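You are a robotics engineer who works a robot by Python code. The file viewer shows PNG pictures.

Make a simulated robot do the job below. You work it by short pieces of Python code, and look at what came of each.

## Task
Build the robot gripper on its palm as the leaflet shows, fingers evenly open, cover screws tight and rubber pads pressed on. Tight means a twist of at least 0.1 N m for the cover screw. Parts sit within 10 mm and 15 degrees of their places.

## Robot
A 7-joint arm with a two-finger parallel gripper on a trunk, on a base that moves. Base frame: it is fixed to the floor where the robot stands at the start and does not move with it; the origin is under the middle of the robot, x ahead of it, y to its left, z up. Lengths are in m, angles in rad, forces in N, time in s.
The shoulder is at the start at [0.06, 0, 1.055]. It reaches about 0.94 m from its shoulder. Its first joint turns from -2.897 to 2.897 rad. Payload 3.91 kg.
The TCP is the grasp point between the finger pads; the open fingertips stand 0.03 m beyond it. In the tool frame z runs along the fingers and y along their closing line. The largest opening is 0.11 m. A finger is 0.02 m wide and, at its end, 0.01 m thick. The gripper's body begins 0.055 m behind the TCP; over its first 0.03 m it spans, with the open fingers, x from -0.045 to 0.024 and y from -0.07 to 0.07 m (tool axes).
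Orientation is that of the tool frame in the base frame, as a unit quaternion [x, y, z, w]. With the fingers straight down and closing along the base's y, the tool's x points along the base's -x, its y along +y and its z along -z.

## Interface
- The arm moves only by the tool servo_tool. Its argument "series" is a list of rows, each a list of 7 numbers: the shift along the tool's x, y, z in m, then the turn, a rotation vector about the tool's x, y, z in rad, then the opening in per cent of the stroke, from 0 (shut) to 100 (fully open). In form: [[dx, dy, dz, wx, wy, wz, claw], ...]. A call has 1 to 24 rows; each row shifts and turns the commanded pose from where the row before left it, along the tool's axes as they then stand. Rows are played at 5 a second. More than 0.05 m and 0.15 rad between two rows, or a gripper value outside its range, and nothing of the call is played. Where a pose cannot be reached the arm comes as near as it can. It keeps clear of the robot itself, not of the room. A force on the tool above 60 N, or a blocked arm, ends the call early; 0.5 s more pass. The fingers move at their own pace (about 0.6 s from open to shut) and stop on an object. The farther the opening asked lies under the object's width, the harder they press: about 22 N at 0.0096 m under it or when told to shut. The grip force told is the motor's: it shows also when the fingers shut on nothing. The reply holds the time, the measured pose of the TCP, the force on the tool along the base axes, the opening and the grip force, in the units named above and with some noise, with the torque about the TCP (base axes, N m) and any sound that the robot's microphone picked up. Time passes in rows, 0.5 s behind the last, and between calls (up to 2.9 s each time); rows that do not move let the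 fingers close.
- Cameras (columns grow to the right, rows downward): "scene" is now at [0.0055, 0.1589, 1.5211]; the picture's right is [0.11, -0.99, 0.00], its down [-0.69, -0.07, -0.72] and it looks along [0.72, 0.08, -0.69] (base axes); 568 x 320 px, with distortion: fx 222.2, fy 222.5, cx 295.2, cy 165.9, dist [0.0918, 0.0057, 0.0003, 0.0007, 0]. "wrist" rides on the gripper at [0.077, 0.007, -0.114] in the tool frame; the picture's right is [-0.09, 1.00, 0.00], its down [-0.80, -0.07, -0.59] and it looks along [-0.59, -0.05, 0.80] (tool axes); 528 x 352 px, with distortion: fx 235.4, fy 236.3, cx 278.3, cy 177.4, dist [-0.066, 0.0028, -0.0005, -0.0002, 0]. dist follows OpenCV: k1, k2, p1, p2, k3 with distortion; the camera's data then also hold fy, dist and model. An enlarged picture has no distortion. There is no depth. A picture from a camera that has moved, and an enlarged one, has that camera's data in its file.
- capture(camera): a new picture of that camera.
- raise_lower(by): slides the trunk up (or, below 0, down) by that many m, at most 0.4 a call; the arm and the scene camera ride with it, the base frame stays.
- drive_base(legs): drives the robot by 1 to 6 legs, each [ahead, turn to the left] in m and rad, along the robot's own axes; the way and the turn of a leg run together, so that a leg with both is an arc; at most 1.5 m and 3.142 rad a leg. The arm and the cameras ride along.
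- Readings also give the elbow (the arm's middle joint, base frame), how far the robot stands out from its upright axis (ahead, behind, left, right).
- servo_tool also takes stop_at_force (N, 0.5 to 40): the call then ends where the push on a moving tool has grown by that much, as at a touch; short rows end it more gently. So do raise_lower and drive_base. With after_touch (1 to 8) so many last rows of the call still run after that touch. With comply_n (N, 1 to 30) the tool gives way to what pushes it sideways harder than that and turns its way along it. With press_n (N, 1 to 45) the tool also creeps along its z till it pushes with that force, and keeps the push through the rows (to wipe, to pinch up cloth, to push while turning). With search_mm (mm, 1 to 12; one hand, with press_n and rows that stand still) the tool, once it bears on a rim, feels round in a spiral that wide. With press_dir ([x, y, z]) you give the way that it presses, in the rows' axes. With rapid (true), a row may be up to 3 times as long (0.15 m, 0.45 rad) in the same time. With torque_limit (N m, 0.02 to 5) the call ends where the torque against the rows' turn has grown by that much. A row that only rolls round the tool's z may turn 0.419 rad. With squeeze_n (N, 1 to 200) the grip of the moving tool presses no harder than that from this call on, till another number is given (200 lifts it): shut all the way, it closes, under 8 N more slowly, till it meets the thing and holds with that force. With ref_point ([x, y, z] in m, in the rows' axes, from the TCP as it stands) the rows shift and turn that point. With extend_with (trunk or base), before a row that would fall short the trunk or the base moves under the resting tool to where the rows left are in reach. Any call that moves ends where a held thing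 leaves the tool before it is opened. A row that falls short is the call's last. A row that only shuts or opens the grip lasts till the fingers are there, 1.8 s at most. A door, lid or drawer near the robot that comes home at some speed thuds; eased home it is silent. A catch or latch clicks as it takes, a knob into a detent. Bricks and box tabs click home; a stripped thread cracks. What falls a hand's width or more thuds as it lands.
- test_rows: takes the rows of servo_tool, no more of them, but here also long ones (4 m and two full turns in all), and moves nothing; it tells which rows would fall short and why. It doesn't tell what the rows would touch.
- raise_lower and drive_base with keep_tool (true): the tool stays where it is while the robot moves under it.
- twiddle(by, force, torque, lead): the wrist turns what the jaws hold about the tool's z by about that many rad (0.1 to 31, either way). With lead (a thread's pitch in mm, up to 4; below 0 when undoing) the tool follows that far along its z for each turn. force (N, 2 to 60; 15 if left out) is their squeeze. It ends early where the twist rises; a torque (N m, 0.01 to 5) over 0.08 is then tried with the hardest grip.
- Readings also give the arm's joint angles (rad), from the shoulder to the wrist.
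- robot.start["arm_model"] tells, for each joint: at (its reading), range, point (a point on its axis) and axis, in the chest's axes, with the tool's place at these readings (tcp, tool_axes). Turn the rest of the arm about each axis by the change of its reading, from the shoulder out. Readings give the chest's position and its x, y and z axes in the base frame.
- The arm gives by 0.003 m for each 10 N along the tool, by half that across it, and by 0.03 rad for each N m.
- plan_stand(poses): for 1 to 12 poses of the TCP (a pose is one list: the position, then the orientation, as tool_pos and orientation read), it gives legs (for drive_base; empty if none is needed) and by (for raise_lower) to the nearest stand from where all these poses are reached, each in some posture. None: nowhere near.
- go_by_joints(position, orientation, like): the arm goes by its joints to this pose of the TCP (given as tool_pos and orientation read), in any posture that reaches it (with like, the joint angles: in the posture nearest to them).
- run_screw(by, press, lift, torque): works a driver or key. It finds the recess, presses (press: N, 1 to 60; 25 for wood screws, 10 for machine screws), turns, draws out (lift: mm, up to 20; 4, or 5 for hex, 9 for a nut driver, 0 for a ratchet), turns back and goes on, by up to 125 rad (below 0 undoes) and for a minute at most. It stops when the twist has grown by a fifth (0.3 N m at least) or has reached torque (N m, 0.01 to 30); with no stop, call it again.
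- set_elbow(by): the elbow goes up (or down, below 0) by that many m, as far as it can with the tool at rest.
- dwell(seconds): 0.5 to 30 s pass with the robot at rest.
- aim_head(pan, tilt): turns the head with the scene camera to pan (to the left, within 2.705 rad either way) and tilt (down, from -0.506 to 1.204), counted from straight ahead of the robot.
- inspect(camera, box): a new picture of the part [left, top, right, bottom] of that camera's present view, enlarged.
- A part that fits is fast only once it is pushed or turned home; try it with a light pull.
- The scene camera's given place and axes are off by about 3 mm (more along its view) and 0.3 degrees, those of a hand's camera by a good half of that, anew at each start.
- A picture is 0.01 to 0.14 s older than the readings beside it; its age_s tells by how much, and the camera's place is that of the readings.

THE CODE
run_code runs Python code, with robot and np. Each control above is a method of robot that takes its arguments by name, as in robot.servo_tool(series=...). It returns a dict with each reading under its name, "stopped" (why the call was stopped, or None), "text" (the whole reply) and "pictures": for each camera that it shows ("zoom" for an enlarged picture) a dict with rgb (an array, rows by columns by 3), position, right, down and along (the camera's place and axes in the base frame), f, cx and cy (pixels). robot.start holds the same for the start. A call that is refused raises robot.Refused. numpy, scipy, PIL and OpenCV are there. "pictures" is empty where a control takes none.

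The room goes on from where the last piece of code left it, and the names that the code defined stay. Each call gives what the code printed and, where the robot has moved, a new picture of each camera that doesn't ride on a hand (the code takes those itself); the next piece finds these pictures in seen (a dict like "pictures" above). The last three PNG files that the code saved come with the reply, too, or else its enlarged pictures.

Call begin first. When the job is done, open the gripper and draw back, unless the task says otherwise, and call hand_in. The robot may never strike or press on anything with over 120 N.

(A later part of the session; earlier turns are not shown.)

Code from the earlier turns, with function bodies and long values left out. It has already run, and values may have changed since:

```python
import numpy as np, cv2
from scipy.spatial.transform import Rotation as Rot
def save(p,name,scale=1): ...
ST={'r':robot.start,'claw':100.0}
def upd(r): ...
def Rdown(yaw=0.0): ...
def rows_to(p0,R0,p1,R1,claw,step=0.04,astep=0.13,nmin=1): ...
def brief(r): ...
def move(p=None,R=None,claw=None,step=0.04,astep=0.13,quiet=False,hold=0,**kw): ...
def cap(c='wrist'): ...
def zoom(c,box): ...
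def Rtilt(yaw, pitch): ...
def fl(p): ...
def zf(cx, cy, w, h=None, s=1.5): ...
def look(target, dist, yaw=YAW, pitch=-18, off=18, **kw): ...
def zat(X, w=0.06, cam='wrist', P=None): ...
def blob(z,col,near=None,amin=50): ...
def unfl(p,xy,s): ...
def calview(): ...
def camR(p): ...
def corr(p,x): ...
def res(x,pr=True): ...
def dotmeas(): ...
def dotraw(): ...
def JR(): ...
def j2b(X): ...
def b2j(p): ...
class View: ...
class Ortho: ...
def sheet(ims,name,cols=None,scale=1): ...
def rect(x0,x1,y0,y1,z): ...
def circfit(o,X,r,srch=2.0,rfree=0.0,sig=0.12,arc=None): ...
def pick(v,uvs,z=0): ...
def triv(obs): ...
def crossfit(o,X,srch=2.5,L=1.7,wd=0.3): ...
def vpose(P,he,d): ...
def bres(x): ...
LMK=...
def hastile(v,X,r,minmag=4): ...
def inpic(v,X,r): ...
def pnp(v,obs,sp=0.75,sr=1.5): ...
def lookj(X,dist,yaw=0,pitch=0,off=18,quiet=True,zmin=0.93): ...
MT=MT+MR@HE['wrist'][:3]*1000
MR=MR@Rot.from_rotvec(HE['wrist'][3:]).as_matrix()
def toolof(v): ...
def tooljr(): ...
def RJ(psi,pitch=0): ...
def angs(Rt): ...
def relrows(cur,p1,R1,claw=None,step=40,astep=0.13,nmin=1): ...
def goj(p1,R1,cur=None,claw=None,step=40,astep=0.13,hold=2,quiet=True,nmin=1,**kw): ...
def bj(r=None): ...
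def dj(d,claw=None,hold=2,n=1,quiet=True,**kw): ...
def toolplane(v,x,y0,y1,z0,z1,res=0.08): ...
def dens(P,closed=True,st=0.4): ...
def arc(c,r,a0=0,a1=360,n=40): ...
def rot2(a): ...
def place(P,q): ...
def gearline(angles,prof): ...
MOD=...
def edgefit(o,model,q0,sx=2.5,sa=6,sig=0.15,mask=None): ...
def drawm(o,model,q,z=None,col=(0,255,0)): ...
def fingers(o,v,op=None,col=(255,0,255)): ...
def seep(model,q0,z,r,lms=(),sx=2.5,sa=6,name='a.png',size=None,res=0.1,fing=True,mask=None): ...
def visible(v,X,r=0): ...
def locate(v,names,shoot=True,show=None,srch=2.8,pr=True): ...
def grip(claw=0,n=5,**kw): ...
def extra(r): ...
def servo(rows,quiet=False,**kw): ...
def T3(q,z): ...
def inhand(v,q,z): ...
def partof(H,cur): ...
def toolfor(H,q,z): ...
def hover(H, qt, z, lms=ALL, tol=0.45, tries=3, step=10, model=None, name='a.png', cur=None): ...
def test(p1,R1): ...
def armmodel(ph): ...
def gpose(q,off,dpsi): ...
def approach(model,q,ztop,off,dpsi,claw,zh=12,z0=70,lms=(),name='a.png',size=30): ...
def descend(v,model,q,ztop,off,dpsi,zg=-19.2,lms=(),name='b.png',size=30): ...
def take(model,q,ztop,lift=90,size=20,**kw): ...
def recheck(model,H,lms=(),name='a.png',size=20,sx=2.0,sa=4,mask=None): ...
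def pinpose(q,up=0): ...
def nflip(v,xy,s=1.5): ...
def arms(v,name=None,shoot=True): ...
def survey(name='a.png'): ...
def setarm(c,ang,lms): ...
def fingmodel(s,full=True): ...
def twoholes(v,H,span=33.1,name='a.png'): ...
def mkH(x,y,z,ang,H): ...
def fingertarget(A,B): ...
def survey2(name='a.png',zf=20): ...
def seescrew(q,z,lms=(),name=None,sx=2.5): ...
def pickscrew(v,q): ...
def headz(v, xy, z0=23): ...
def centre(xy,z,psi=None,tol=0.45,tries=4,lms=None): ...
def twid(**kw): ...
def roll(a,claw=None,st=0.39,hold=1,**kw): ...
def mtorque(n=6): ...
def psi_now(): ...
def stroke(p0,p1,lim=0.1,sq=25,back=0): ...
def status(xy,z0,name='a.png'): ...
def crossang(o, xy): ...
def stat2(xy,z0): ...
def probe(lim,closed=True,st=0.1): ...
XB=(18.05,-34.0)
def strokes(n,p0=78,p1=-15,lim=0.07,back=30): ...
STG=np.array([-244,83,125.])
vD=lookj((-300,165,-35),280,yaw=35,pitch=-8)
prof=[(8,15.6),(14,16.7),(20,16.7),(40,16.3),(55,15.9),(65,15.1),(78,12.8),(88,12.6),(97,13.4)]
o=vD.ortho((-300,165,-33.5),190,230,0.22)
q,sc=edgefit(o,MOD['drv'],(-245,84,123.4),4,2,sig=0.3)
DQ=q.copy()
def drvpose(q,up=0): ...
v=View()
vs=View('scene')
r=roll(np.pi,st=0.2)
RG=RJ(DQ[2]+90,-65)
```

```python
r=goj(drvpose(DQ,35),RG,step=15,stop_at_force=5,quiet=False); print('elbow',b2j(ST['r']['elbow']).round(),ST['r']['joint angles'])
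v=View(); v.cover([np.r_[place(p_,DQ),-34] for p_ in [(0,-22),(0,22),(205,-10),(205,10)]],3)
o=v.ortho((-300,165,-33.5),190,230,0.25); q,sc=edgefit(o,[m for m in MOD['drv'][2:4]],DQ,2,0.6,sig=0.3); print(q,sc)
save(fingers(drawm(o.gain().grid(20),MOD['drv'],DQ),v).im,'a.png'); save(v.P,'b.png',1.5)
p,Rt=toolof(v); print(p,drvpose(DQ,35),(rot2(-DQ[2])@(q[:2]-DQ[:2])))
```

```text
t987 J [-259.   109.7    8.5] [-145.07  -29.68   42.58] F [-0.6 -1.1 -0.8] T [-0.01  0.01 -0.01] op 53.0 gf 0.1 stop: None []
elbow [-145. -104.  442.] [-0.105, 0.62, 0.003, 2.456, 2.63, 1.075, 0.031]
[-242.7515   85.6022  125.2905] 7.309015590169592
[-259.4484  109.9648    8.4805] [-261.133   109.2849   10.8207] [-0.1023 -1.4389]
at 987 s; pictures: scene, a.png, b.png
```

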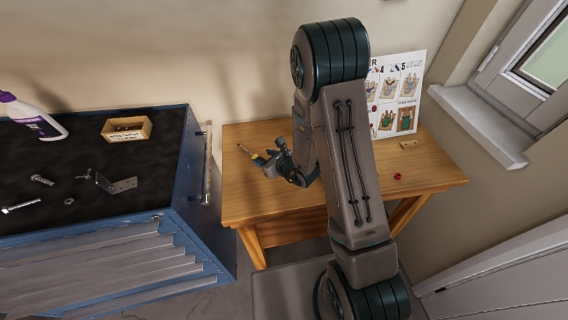

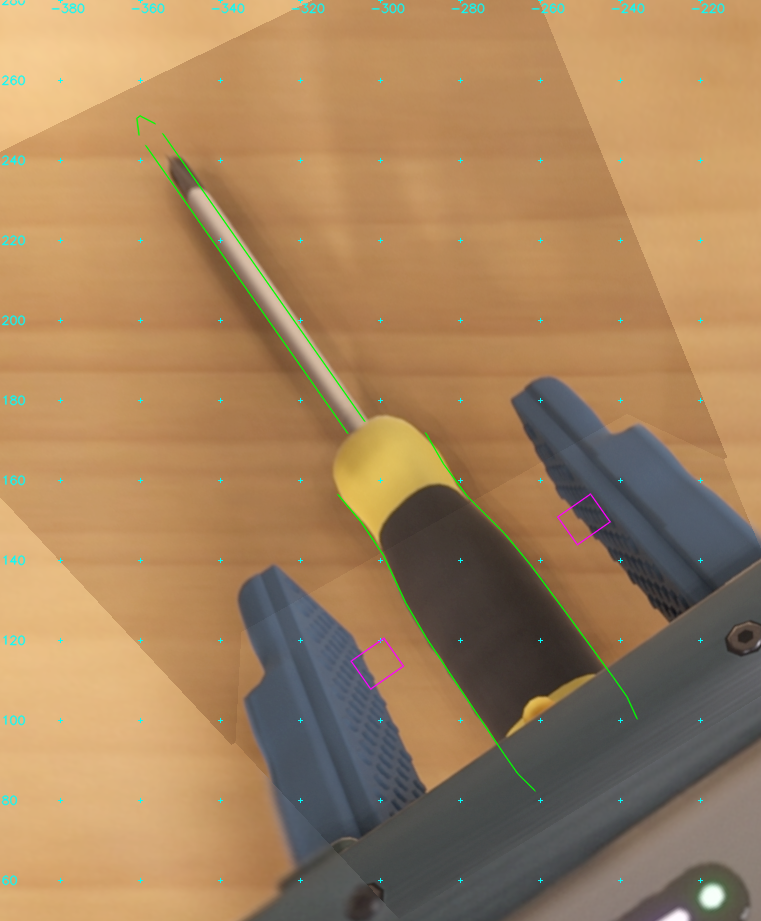

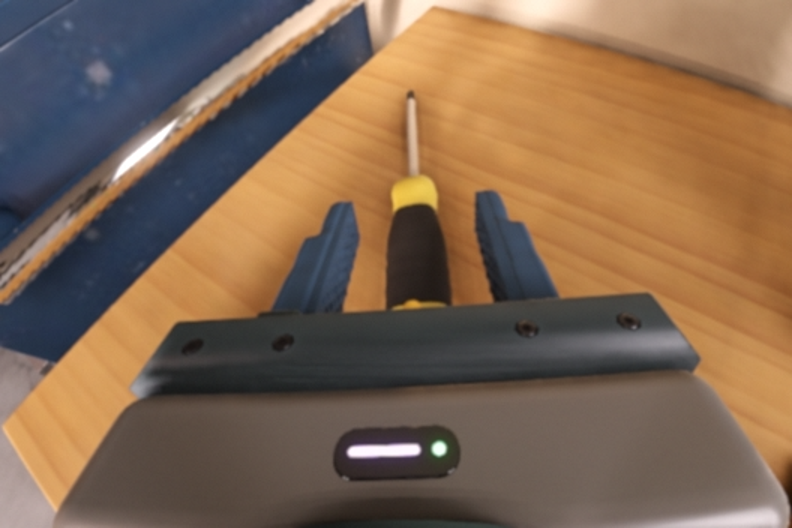

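```python
q=np.r_[DQ[:2]+rot2(DQ[2])@[0,-1.0],DQ[2]]
r=goj(drvpose(q),RG,toolof(v),step=4,stop_at_force=4,quiet=False)
grip(0,8,squeeze_n=200); DG2=tooljr(); vG=View(); vG.cover([np.r_[place(p_,DQ),-40] for p_ in [(100,-8),(100,8),(205,-8),(205,8)]],6)
vsG=View('scene'); vsG.around(np.r_[place((150,0),DQ),-38],20)
dj((0,0,15),n=4); dj((0,0,110),n=5,quiet=False)
v=View(); v.box([230,0,318,58.6]); v.box([230,50,318,108.6]); sheet([v.tiles[0]['rgb'],v.tiles[1]['rgb']],'a.png',1); save(v.P,'b.png',1.5)
sheet([t['rgb'] for t in vG.tiles],'c.png',1)
```

```text
t990 J [-260.8  111.3  -23.1] [-145.07  -29.68   42.58] F [-0.3 -1.  -0.2] T [ 0.04 -0.01  0.02] op 53.0 gf 0.1 stop: None []
t992 J [-260.9  111.2  -23.2] [-145.07  -29.68   42.58] F [-0.3 -0.4 -0.4] T [-0.05 -0.03  0.01] op 32.9 gf 22.4 stop: None []
  >> mean force: [-0.1, 0.01, -0.1]
t994 J [-258.8  112.2  102. ] [-144.99  -29.7    42.48] F [-0.6  1.1 -0.3] T [-0.04 -0.04  0.02] op 32.9 gf 21.9 stop: None []
at 994 s; pictures: scene, a.png, b.png, c.png
```

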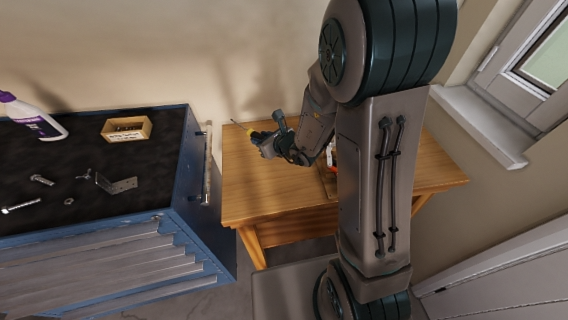

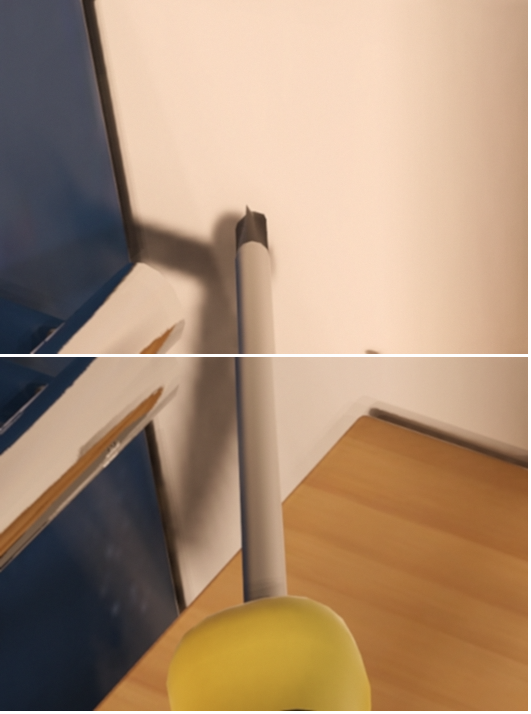

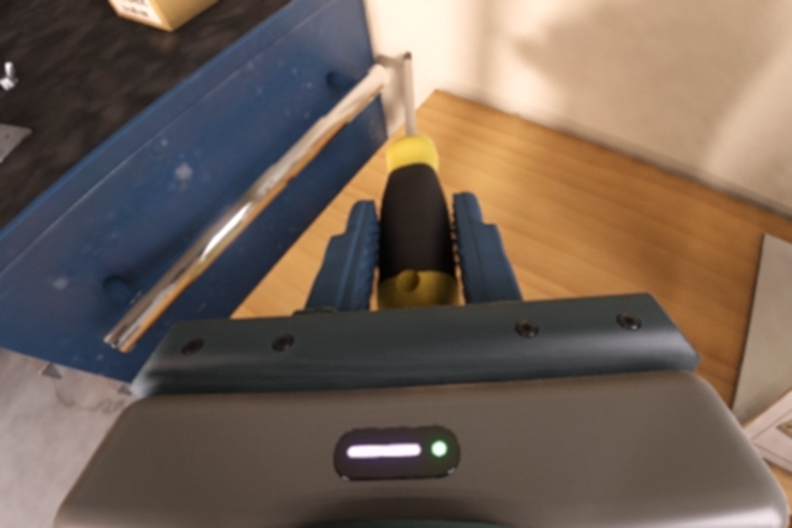

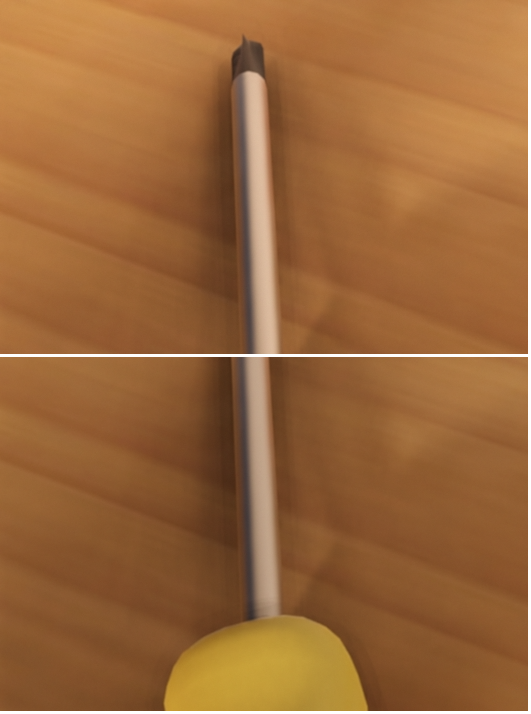

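```python
R1=RJ(-145,23); test((-230,90,200),R1)
r=goj((-230,90,200),R1,astep=0.08,quiet=False); print('elbow',b2j(r['elbow']).round(),r['joint angles'])
if not r['stopped']:
    for psi in (-100,-50,0):
        test((-200,70,200),RJ(psi,23)); r=goj((-200,70,200),RJ(psi,23),astep=0.1,quiet=False); print('elbow',b2j(r['elbow']).round(),r['joint angles'])
        if r['stopped']: break
v=View(); save(fl(v.P),'a.png',1.2)
```

```text
[-230   90  200] every row is in reach
t999 J [-231.1   87.8  199.2] [-144.98   12.5   -18.68] F [-0.  -0.8 -0.8] T [-0.04 -0.01  0.03] op 32.9 gf 22.0 stop: None []
elbow [-193. -177.  483.] [-0.435, 0.433, -0.188, 1.529, -0.052, 1.569, 2.794]
[-200   70  200] every row is in reach
t1001 J [-200.7   69.4  201.9] [-100.09   22.02   -3.57] F [-0.1  0.  -0.6] T [-0.01  0.04  0.01] op 32.9 gf 22.7 stop: None []
elbow [-172. -230.  511.] [-0.436, 0.258, -0.103, 1.775, -0.333, 1.323, 2.206]
[-200   70  200] every row is in reach
t1004 J [-200.6   70.   199.3] [-49.86  17.27  14.59] F [ 0.6 -0.4 -0.4] T [-0.06 -0.01 -0.01] op 32.9 gf 22.4 stop: None []
elbow [-145. -284.  527.] [-0.393, 0.098, -0.028, 1.991, -0.468, 0.967, 1.494]
[-200   70  200] every row is in reach
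t1006 J [-198.    71.1  200.7] [-0.16  0.2  22.28] F [ 0.5 -1.  -1.5] T [-0.03  0.01  0.02] op 32.9 gf 21.9 stop: None []
elbow [-125. -320.  534.] [-0.29, -0.016, -0.065, 2.119, -0.155, 0.654, 0.34]
at 1006 s; pictures: scene, a.png
```

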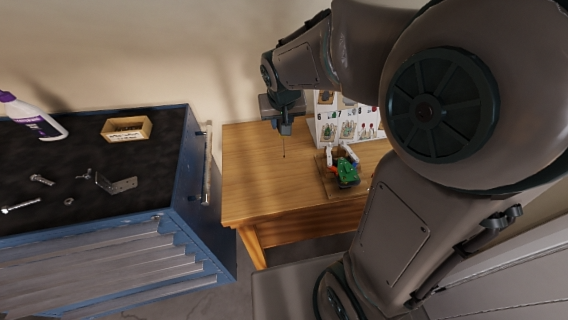

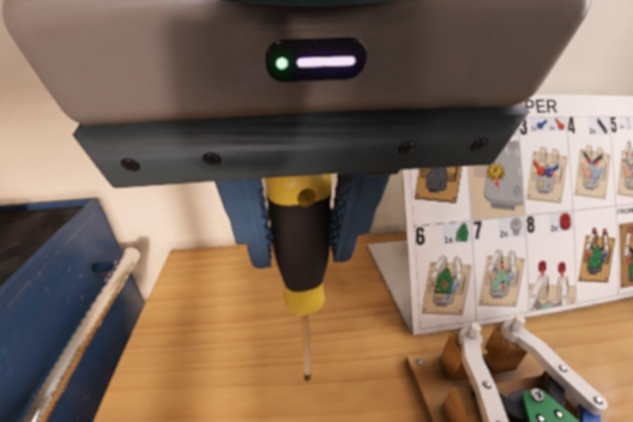

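```python
r=goj((-200,70,195),RJ(75,23),astep=0.1,quiet=False); print('elbow',b2j(r['elbow']).round(),r['joint angles'])
upd(robot.dwell(seconds=1.0))
v=View(); v.box([230,10,318,68.6]); v.box([230,50,318,108.6]); p,Rt=toolof(v)
TIP=np.array([57,0,160.]); AX=np.array([np.sin(np.radians(23)),0,np.cos(np.radians(23))])
vs=View('scene'); locate(vs,['sBL','sBR','sTL']) if False else None
vs.cover([p+Rt@(TIP-AX*s_) for s_ in (-10,120)],6); print(len(vs.tiles))
def planeimg(vv,p,Rt,y,xr,zr,res=0.15):
    # picture on the tool's x-z plane, in driver coordinates (a across, s along)
    ex=np.array([AX[2],0,-AX[0]]); ga,gs=np.meshgrid(np.arange(xr[0],xr[1],res),np.arange(zr[0],zr[1],res))
    P=TIP+ga[...,None]*ex+gs[...,None]*AX+np.array([0,y,0]); im=vv.sample(p+P@Rt.T); im=(255*(im/255.)**0.7).astype(np.uint8)
    for a in range(int(xr[0]),int(xr[1])+1,5):
        for s_ in range(int(zr[0]),int(zr[1])+1,10): cv2.drawMarker(im,(int(round((a-xr[0])/res)),int(round((s_-zr[0])/res))),(255,0,0) if a==0 or s_==0 else (0,255,255),cv2.MARKER_CROSS,5,1)
    return im
save(planeimg(vs,p,Rt,0,(-25,25),(-120,20)),'a.png'); save(np.vstack([v.tiles[0]['rgb'],v.tiles[1]['rgb']]),'b.png',1.5)
```

```text
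t1009 J [-200.4   68.6  195.1] [ 75.16 -21.79   5.59] F [ 0.5  0.3 -1.9] T [ 0.02 -0.02 -0.02] op 32.9 gf 22.3 stop: None []
elbow [-126. -274.  528.] [-0.152, 0.113, -0.157, 1.99, 0.492, 0.993, -1.569]
1
at 1010 s; pictures: scene, a.png, b.png
```

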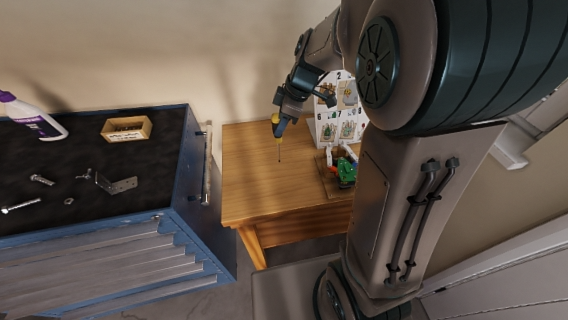

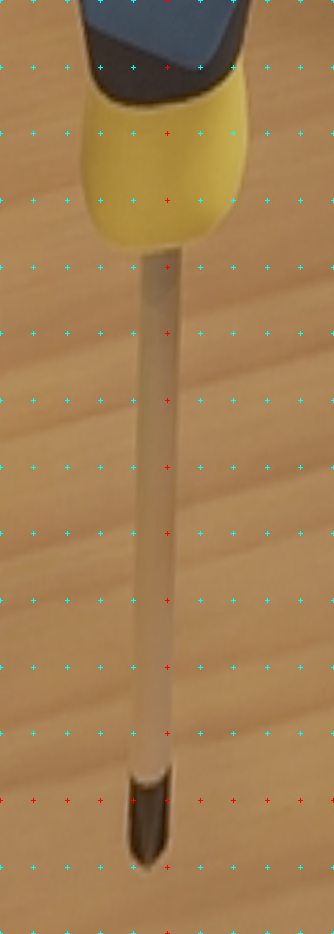

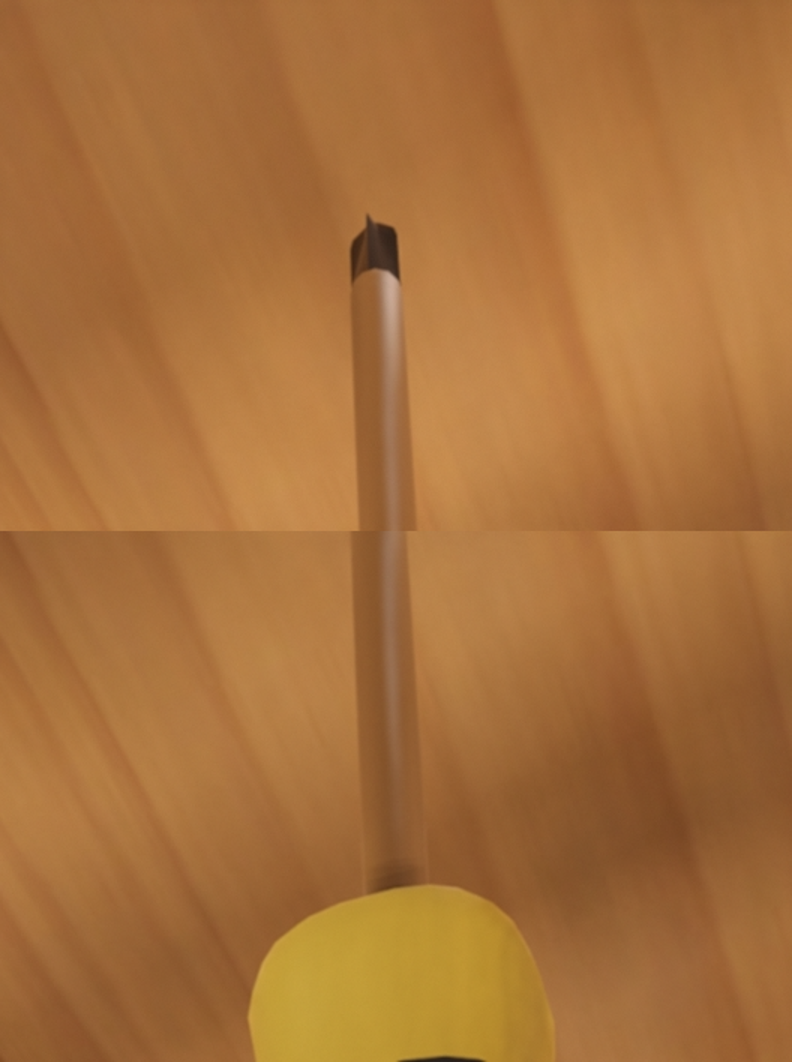

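```python
def sceneloc(vs,names=('sBL','sTL','sBR','cS'),show=None):
    vs.around((0,20,0),5); 
    if not hastile(vs,LMK['sTL'][0],6): vs.around(LMK['sTL'][0],2)
    if not hastile(vs,LMK['sBL'][0],6): vs.around(LMK['sBL'][0],2)
    return vs
sceneloc(vs)
ims=[vs.ortho(LMK[n][0],30,30,0.1).gain().grid(5) for n in ('sBL','sTL','sBR','cS','gL','lL')]
sheet(ims,'a.png',3)
```

```text
at 1010 s; pictures: a.png
```

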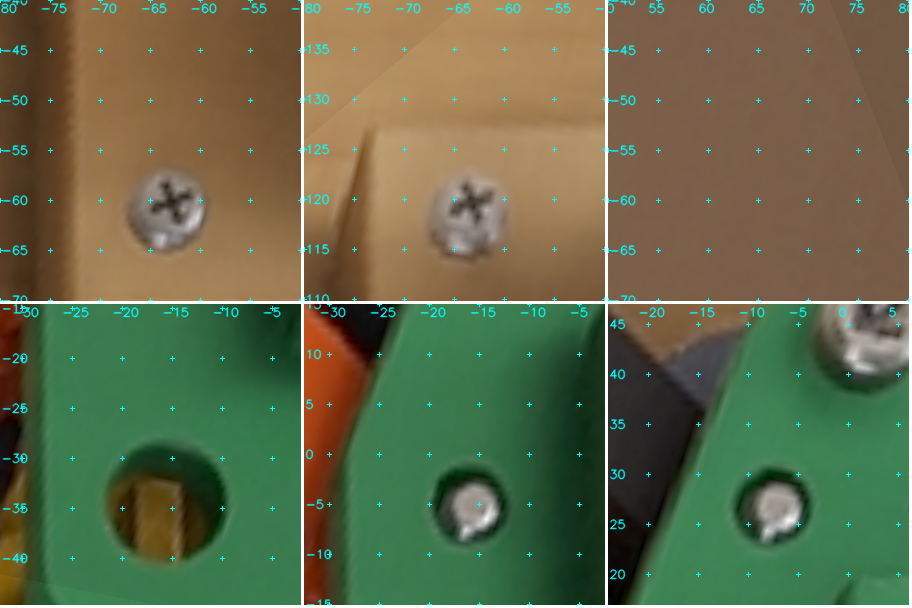

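```python
ex0=np.array([AX[2],0,-AX[0]]); p,Rt=toolof(v)
nS={k:vs.dirto(p+Rt@(TIP+a*ex0+s_*AX)) for k,(a,s_) in dict(tip=(-3.0,10.5),up=(-0.9,-80)).items()}
obs=[(LMK[n][0],vs.dirto(np.r_[xy,LMK[n][0][2]]),0.25) for n,xy in dict(sBL=(-62.9,-60.2),sTL=(-63.3,119.8),cS=(-15.7,-34.4),gL=(-15.6,-4.9),lL=(-7.0,27.0)).items()]
print(pnp(vs,obs,3,5)); SCORR=vs.d.copy()
def tilen(t,uv): return np.array([(uv[0]-t['cx'])/t['f'],(uv[1]-t['cy'])/t['f'],1])
nT=tilen(v.tiles[0],(373.5/1.5,221/1.5)); nU=tilen(v.tiles[1],(395/1.5,(870-531)/1.5)); nM=tilen(v.tiles[0],(376/1.5,290/1.5))
X,e=triv([(v,nT),(vs,nS['tip'])]); TIP2=Rt.T@(X-p); print('tip in tool',TIP2,e)
# shaft = meeting of the two cameras' planes
n1=np.cross(v.M@nM,v.M@nU); n2=np.cross(vs.M@nS['tip'],vs.M@nS['up']); d=np.cross(n1,n2); d=Rt.T@d/np.linalg.norm(d); d*=np.sign(d[2]); print('axis',d,np.degrees(np.arctan2(d[0],d[2])),'passes z=15 at',TIP2-d*(TIP2[2]-15)/d[2])
print('from the table grasp',DG2[1].T@(np.r_[place((202,0),DQ),-41]-DG2[0]))
```

```text
(array([-0.5476,  3.9062, -0.5283,  2.0337,  2.2097, -0.2712]), array([[-0.199 , -0.1062],
       [ 0.1158,  0.0887],
       [ 0.4298,  0.0256],
       [-0.0675,  0.0091],
       [-0.2119, -0.0328]]))
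tip in tool [ 54.8671  -1.5875 168.3457] [0.31 0.31]
axis [ 0.3656 -0.0095  0.9307] 21.44682341936861 passes z=15 at [-5.373  -0.0187 15.    ]
from the table grasp [ 56.1566  -1.7097 162.1728]
at 1010 s; pictures: none, as the robot has not moved
```

```python
AX=d.copy(); RAYT=MR@nT; RAYT/=RAYT[2]
def tipat(z): return MT+RAYT*(z-MT[2])
TIP=tipat(166.); print(TIP)
def Rdrv(psi):
    R0=RJ(0,21.45); a=R0@AX; ax=np.cross(a,[0,0,-1.]); R0=Rot.from_rotvec(ax/np.linalg.norm(ax)*np.arcsin(np.linalg.norm(ax))).as_matrix()@R0
    return Rot.from_euler('z',psi,degrees=True).as_matrix()@R0
def drvfor(X,psi): R=Rdrv(psi); return np.array(X,float)-R@TIP,R
LD=['sTL','sTR','gL','gR','lL','lR','sBL','sBR','cS']
def tipnow(show=None):
    v=View(); locate(v,LD); p,Rt=toolof(v); X=p+Rt@TIP; print(' tip',X.round(2),'lean',np.degrees((Rt@AX)[:2]).round(2)); return v,X
goj(*drvfor((-180,50,65),40),astep=0.1); r=goj(*drvfor((-100,0,65),0),astep=0.1,step=25); r=goj(*drvfor((2,-31,55),0),step=25,quiet=False); print('elbow',b2j(r['elbow']).round(),r['joint angles'])
v,X=tipnow(); goj(*drvfor((2,-31,24),0),toolof(v),step=8,stop_at_force=3)
v,X=tipnow(); v.around(X,10); save(fl(v.P),'a.png',1.5); save(fl(v.tiles[-1]),'b.png',2)
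```

```text
[ 55.3367  -1.3901 166.    ]
t1016 J [  2.  -41.  228.2] [ 0.16 -0.38 21.01] F [ 0.1  0.3 -1.3] T [ 0.01 -0.03 -0.04] op 32.9 gf 21.6 stop: None []
elbow [-111. -431.  527.] [0.077, -0.298, -0.326, 2.279, 0.075, 0.803, -0.445]
pose corr [ 0.4 -0.1 -0.1 -0.   0.2  0.9] res sTL 0.05 sTR 0.01 gL 0.13 gR 0.20 lL 0.04 cS 0.24
 tip [  3.37 -31.87  53.12] lean [0.19 0.02]
pose corr [ 0.5  0.5  0.5  0.8 -0.3  1.4] res sTL 0.05 sTR 0.04 gL 0.17 gR 0.20 lL 0.08 lR 0.83 cS 0.32
 tip [  1.76 -30.79  23.14] lean [-0.32  0.13]
at 1018 s; pictures: scene, a.png, b.png
```

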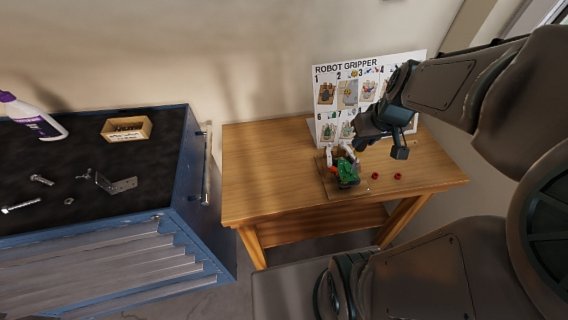

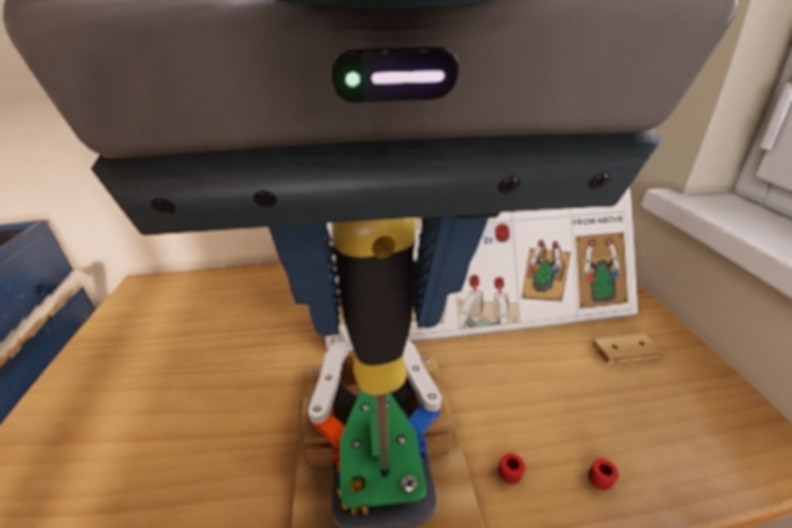

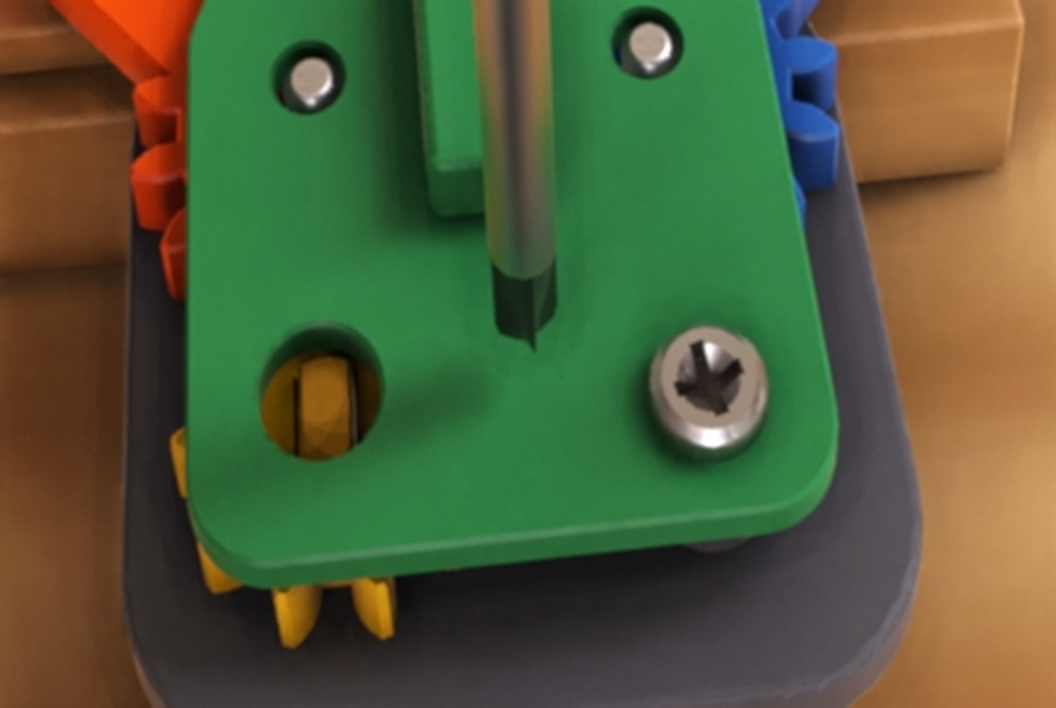

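```python
LD=['sTL','sTR','gL','gR','lL','cS']
r=dj((0,0,-14),n=18,hold=0,stop_at_force=2,quiet=False); print(mtorque(2))
v,X=tipnow(); v.around(X,10); save(fl(v.tiles[-1]),'b.png',2)
vs=View('scene'); save(vs.around(X,3).tiles[0],'a.png',2)
```

```text
t1020 J [  1.6 -40.7 193. ] [ 0.24 -0.83 21.04] F [ 1.  -0.3  1.3] T [ 0.01 -0.07  0.01] op 32.9 gf 21.5 stop: stopped in row 10: the force on the tool changed by as much as was asked; the commanded pose now lies on the row's line, as far along as the tool got []
(array([ 0.019, -0.048, -0.015]), array([0. , 0. , 0.8]))
pose corr [ 1.   0.9 -0.2  0.3 -0.8 -0.5] res sTL 0.00 sTR 0.01 gL 0.14 gR 0.11 lL 0.04 cS 0.21
 tip [  1.77 -31.01  17.81] lean [-0.31  0.15]
at 1021 s; pictures: scene, b.png, a.png
```

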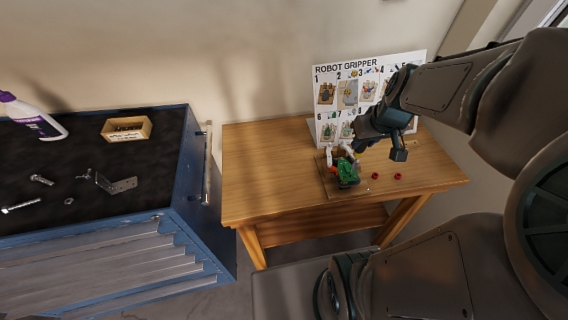

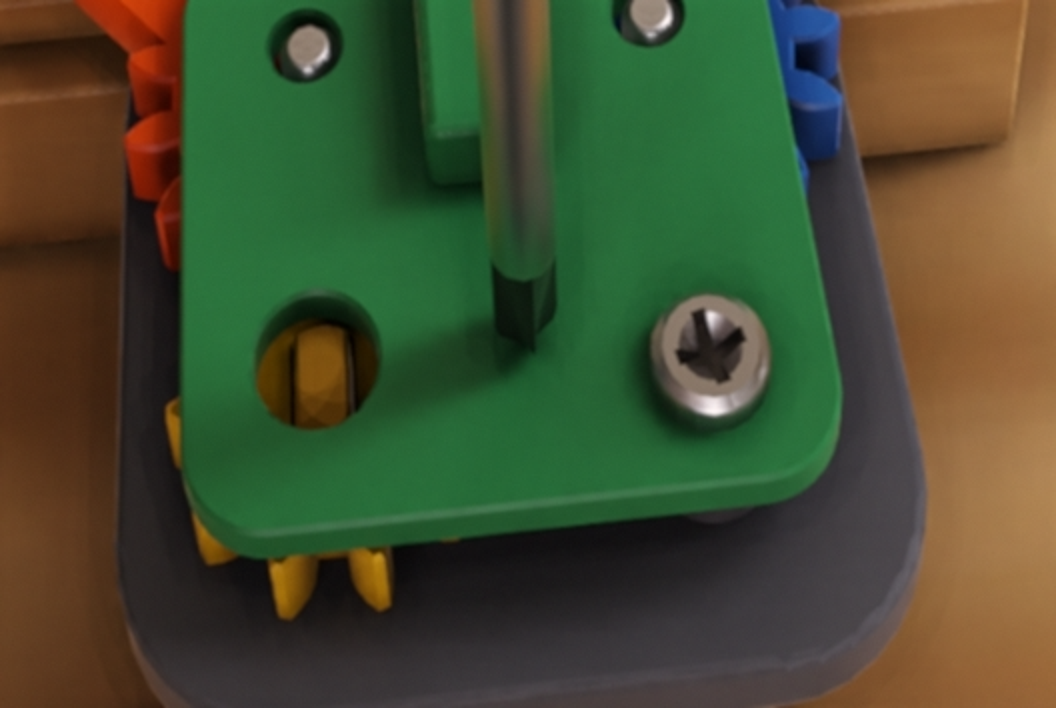

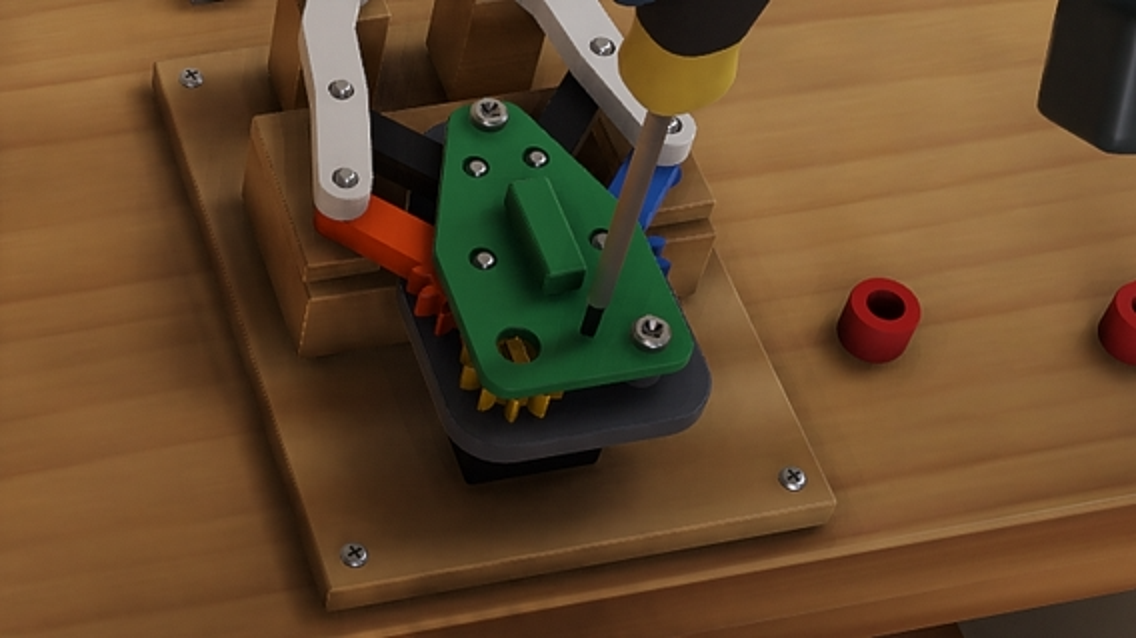

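```python
TIP=tipat(168.4); print(TIP)
def tiphover(xy,z,psi,tol=0.5,tries=6):
    for k in range(tries+1):
        v,X=tipnow(); e=X-np.r_[xy,z]
        if (np.linalg.norm(e[:2])<tol and abs(e[2])<1.3) or k==tries: break
        goj(*drvfor(np.r_[xy,z],psi),toolof(v),step=8)
    return v,e
dj((0,0,10),n=2)
v,e=tiphover(XB,26,0,tries=1); v,e=tiphover(XB,22,0)
v.around(np.r_[XB,20],10); save(fl(v.tiles[-1]),'a.png',1.6)
if np.linalg.norm(e[:2])<1.0:
    r=dj((-e[0]*.5,-e[1]*.5,-10),n=14,hold=0,stop_at_force=4,quiet=False); print(mtorque(2))
    v,X=tipnow(); v.around(np.r_[XB,20],10); save(fl(v.tiles[-1]),'b.png',1.6)
    vs=View('scene'); save(vs.around(X,3).tiles[0],'c.png',2)
```

```text
[ 55.1518  -1.469  168.4   ]
pose corr [ 1.1  0.6  0.4  1.7 -0.  -0. ] res sTL 0.05 sTR 0.01 gL 0.20 gR 0.12 lL 0.01 cS 0.25
 tip [  1.4  -30.68  25.09] lean [-0.27  0.07]
pose corr [ 1.1 -0.   0.1 -0.3 -0.2  1.1] res sTL 0.06 sTR 0.02 gL 0.16 gR 0.14 lL 0.04 cS 0.20
 tip [ 19.8  -32.95  25.56] lean [0.14 0.02]
pose corr [ 1.1 -0.   0.1 -0.2 -0.3  1.1] res sTL 0.06 sTR 0.02 gL 0.18 gR 0.12 lL 0.04 cS 0.21
 tip [ 19.79 -32.96  25.57] lean [0.14 0.02]
pose corr [-0.5  0.3 -0.1 -0.5 -0.1  1.3] res sTL 0.03 sTR 0.01 gL 0.27 gR 0.20 lL 0.09 cS 0.12
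 tip [ 18.25 -34.12  22.08] lean [ 0.12 -0.02]
t1027 J [ 16.7 -44.9 194.4] [ 0.04 -0.36 21.02] F [ 0.5  0.8 -0.1] T [-0.04 -0.15 -0.06] op 32.9 gf 21.9 stop: stopped in row 12: the force on the tool changed by as much as was asked; the commanded pose now lies on the row's line, as far along as the tool got []
(array([ 0.   , -0.182,  0.01 ]), array([0.7, 0.2, 0.5]))
pose corr [ 0.8 -1.2 -0.5 -0.9  0.2  0.4] res sTL 0.06 sTR 0.03 gL 0.19 lL 0.13 cS 0.26
 tip [ 17.94 -33.97  16.54] lean [0.31 0.01]
at 1028 s; pictures: scene, a.png, b.png, c.png
```

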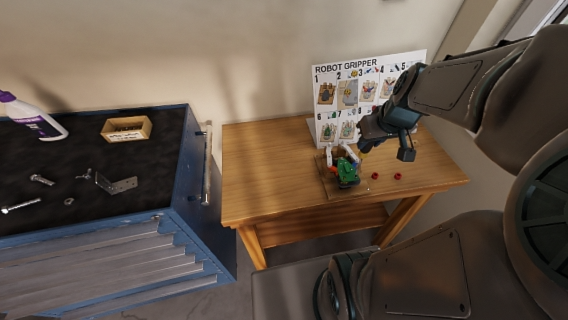

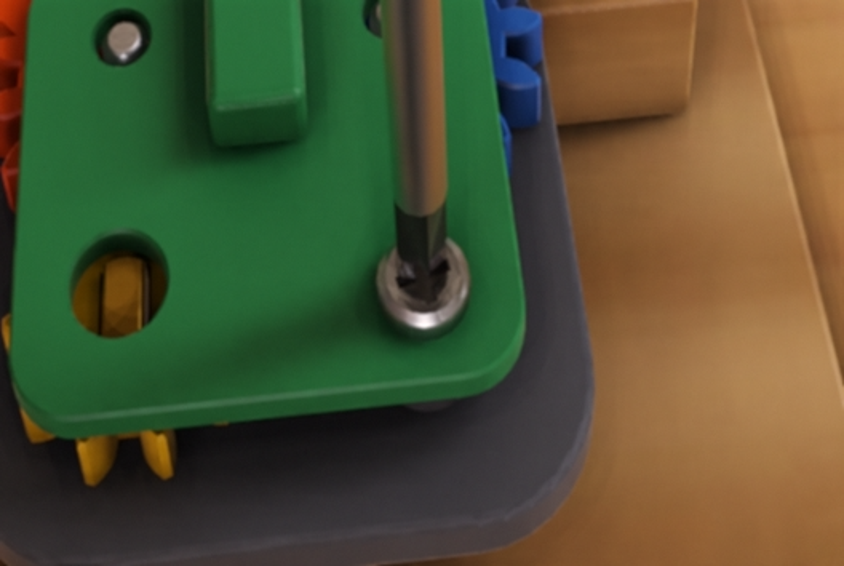

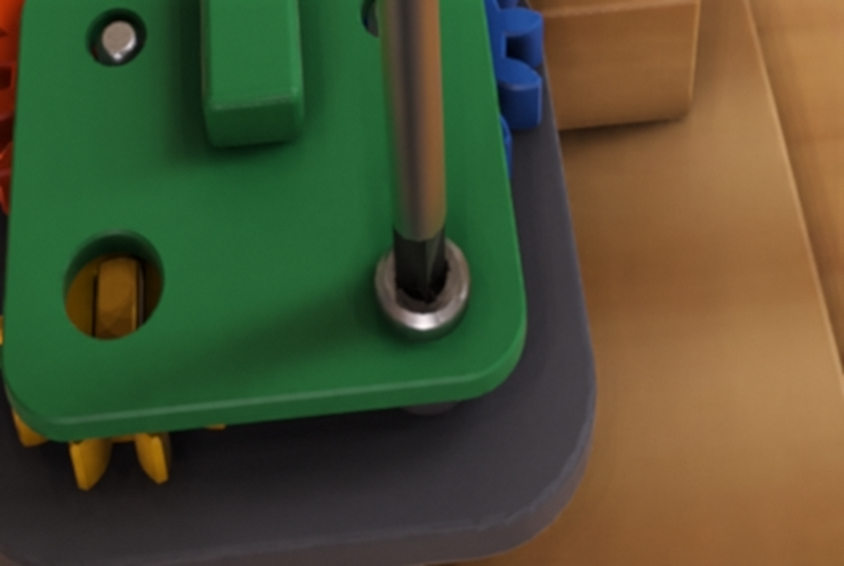

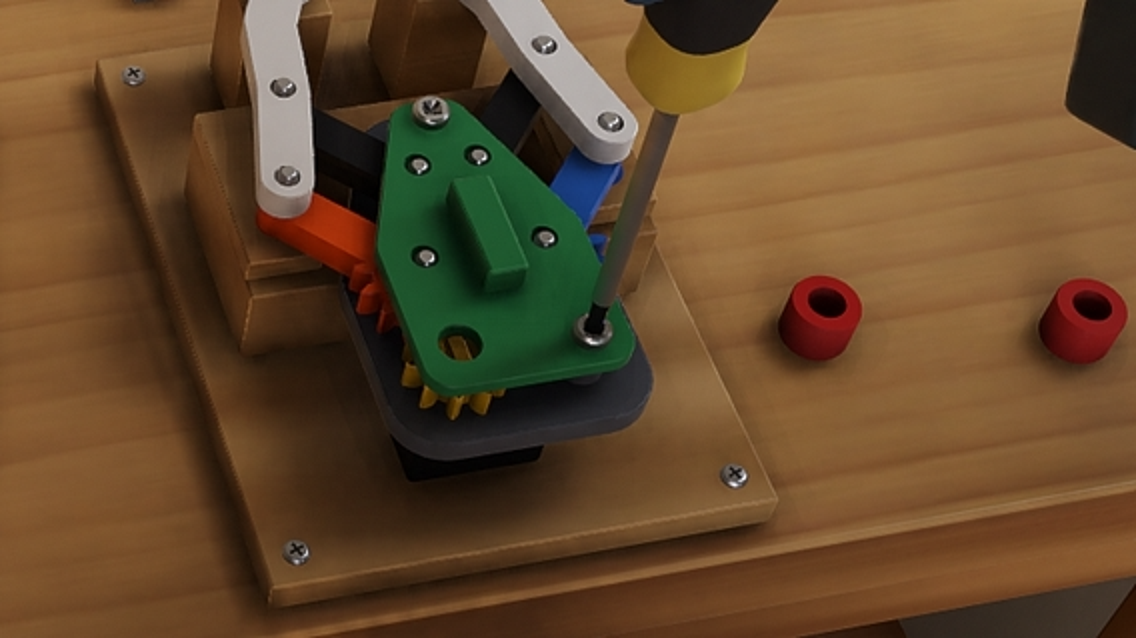

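```python
test(*drvfor(np.r_[XB,16],-45))
AXL=[float(a) for a in AX]; TIPL=[float(t)/1000 for t in TIP]
def press(n=9,rows=6):
    r=servo([[0,0,0,0,0,0,0.]]*rows,quiet=True,press_n=n,press_dir=AXL); bj(r); return r
def turn(deg,lim,n=9,st=0.045):
    k=int(np.ceil(abs(np.radians(deg))/st)); w=AX*np.radians(deg)/k
    r=servo([[0,0,0]+[float(x) for x in w]+[0.]]*k,quiet=True,press_n=n,press_dir=AXL,ref_point=TIPL,torque_limit=lim); bj(r); return r
def axtorque(n=4):
    T,F=mtorque(n); Rt=tooljr()[1]; a=Rt@AX; Ta=(T-np.cross(Rt@TIP/1000,F))@a; print(' twist about the driver %.3f'%-Ta,'F',F); return -Ta
press(); axtorque(); v,X=tipnow()
r=turn(40,0.2); axtorque()
v,X=tipnow(); v.around(np.r_[XB,20],10); save(fl(v.tiles[-1]),'b.png',1.6)
```

```text
[ 11. -41. 193.] every row is in reach
t1029 J [ 16.4 -45.1 194.4] [ 0.13 -0.26 21.11] F [ 1.1 -1.2  7.6] T [-0.07 -0.18  0.  ] op 32.9 gf 21.3 stop: None []
 twist about the driver 0.015 F [ 1.2 -0.8  7.7]
pose corr [ 0.8 -1.2 -0.5 -1.  -0.2  0.7] res sTL 0.05 sTR 0.02 gL 0.24 lL 0.09 cS 0.25
 tip [ 17.95 -33.81  16.47] lean [0.43 0.1 ]
t1036 J [ 12.1 -42.1 194.2] [-39.72  13.46  16.57] F [ 1.  -1.3  6. ] T [-0.03 -0.38  0.13] op 32.9 gf 21.9 stop: None []
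 twist about the driver 0.069 F [ 1.8 -0.6  6.1]
pose corr [ 1.3 -0.5 -0.1 -1.2 -0.4  0.7] res sTL 0.04 gL 0.08 gR 0.12 lL 0.10 cS 0.16
 tip [ 17.99 -33.96  16.53] lean [0.3  0.15]
at 1039 s; pictures: scene, b.png
```

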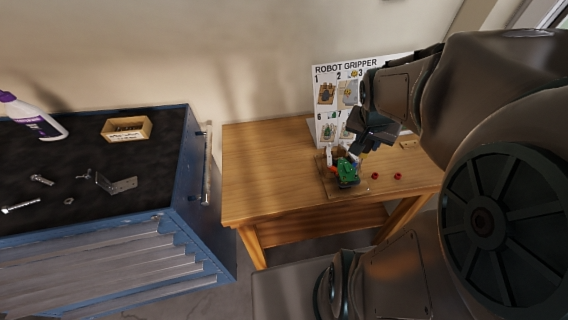

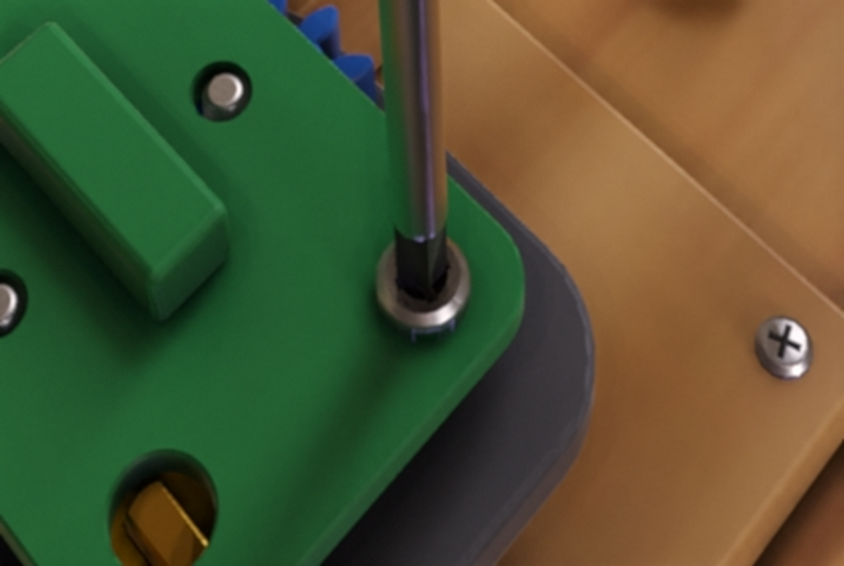

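```python
def crosscheck(xy,name=None):
    v=View(); locate(v,LD,pr=False); v.around(np.r_[xy,19.3],7); o=v.ortho(np.r_[xy,19.3],20,20,0.04)
    q,sc=edgefit(o,MOD['screw'][:1],np.r_[xy,0],1,0,sig=0.15); a=crossang(o,q[:2]); print('cross',a,q[:2].round(2))
    if name: save(o.gain().im,name)
    return a,o
dj((0,0,8),n=4,quiet=False); dj((0,0,14),n=2)
a,o=crosscheck(XB,'a.png')
test(*drvfor(np.r_[XB,30],50))
goj(*drvfor(np.r_[XB,36],5),astep=0.1); r=goj(*drvfor(np.r_[XB,34],50),astep=0.1,quiet=False); print('elbow',b2j(r['elbow']).round(),r['joint angles'])
a,o=crosscheck(XB,'b.png')
```

```text
t1040 J [ 11.6 -42.6 198.4] [-39.82  12.61  16.47] F [-0.1  1.1 -0.8] T [-0.01  0.    0.01] op 32.9 gf 21.3 stop: None []
cross 27 [ 17.1  -35.25]
[ 26. -40. 207.] every row is in reach
t1045 J [ 25.9 -41.6 210.7] [ 50.42 -16.14  13.18] F [-0.6  0.5 -0.1] T [ 0.01 -0.02  0.01] op 32.9 gf 22.2 stop: None []
elbow [ -92. -368.  533.] [-0.14, -0.117, -0.742, 2.154, 0.335, 1.065, -1.635]
cross 66 [ 18.15 -33.9 ]
at 1045 s; pictures: scene, a.png, b.png
```

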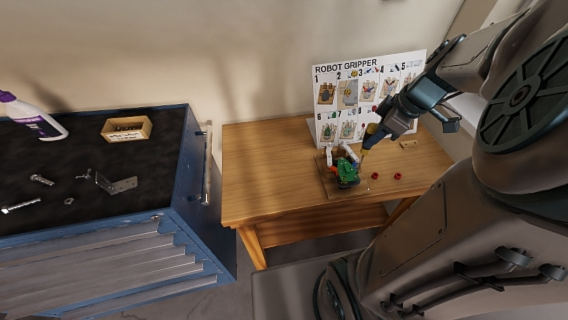

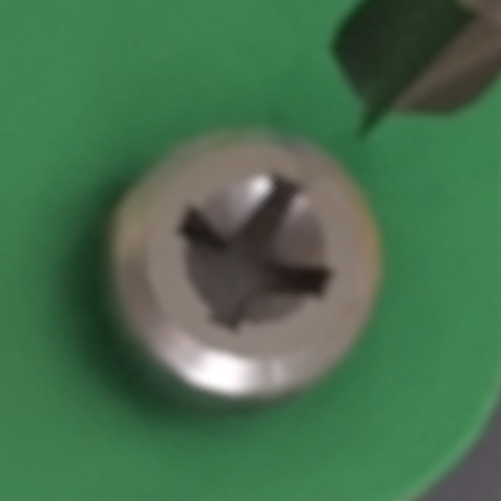

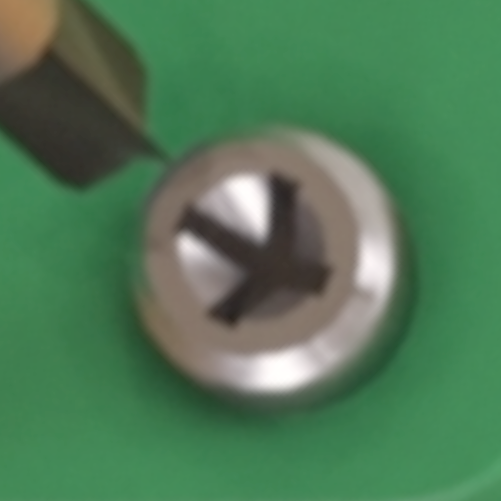

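```python
def insert(xy,psi):
    v,e=tiphover(xy,26,psi,tries=1); v,e=tiphover(xy,22,psi,tol=0.55)
    assert np.linalg.norm(e[:2])<1.1,e
    r=dj((-e[0]*.5,-e[1]*.5,-10),n=14,hold=0,stop_at_force=4,quiet=False); press(); v,X=tipnow(); return X
X=insert(XB,52.5)
if X[2]<17.2:
    r=turn(95,0.2); axtorque(6)
v,X=tipnow(); v.around(np.r_[XB,20],10); save(fl(v.tiles[-1]),'b.png',1.6)
```

```text
pose corr [ 0.6 -0.4  0.4  1.  -1.2 -0.1] res sTR 0.05 gR 0.18 lL 0.09 cS 0.07
 tip [ 18.39 -35.19  33.79] lean [0.28 0.21]
pose corr [ 0.1  0.   0.5  0.2 -0.1 -0.9] res sTR 0.03 gL 0.50 gR 0.10 lL 0.06 cS 0.18
 tip [ 18.59 -35.08  25.61] lean [-0.27 -0.23]
pose corr [ 0.1  0.1  0.5  0.2 -0.1 -0.9] res sTR 0.03 gL 0.49 gR 0.07 lL 0.05 cS 0.17
 tip [ 18.6  -35.07  25.6 ] lean [-0.27 -0.23]
pose corr [-0.4 -0.6  0.9  1.1  0.1  0.7] res sTR 0.05 gR 0.19 lL 0.10 cS 0.08
 tip [ 19.13 -33.32  21.72] lean [0.3  0.09]
pose corr [ 0.7  0.6 -0.5  1.  -0.9  0.5] res sTR 0.03 gR 0.09 lL 0.01 cS 0.12
 tip [ 18.71 -34.62  21.84] lean [-0.22 -0.28]
pose corr [ 0.1 -0.2  0.5  1.2 -0.4  0.3] res sTR 0.04 gL 0.41 gR 0.13 lL 0.06 cS 0.22
 tip [ 17.86 -34.21  22.76] lean [-0.2   0.13]
t1052 J [ 27.1 -41.1 192.9] [ 52.81 -17.13  12.3 ] F [ 0.4  0.1 -0.5] T [-0.11 -0.06  0.02] op 32.9 gf 21.7 stop: stopped in row 13: the force on the tool changed by as much as was asked; the commanded pose now lies on the row's line, as far along as the tool got []
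t1053 J [ 27.3 -41.  192.8] [ 52.78 -17.07  12.44] F [ 1.  -0.7  8.5] T [-0.07  0.01  0.07] op 32.9 gf 22.3 stop: None []
pose corr [ 0.4 -0.4  0.2 -0.4 -0.6 -1.1] res sTR 0.03 gL 0.40 gR 0.08 lL 0.05 cS 0.11
 tip [ 17.67 -33.78  16.39] lean [-0.18  0.18]
Traceback (most recent call last):
  File "code120", line 7, in <module>
    r=turn(95,0.2); axtorque(6)
  File "code118", line 7, in turn
    r=servo([[0,0,0]+[float(x) for x in w]+[0.]]*k,quiet=True,press_n=n,press_dir=AXL,ref_point=TIPL,torque_limit=lim); bj(r); return r
Refused: the rows must be a list of 1 to 24 entries
at 1053 s; pictures: scene, 2479_zoom.png, 2480_zoom.png, 2481_zoom.png
```

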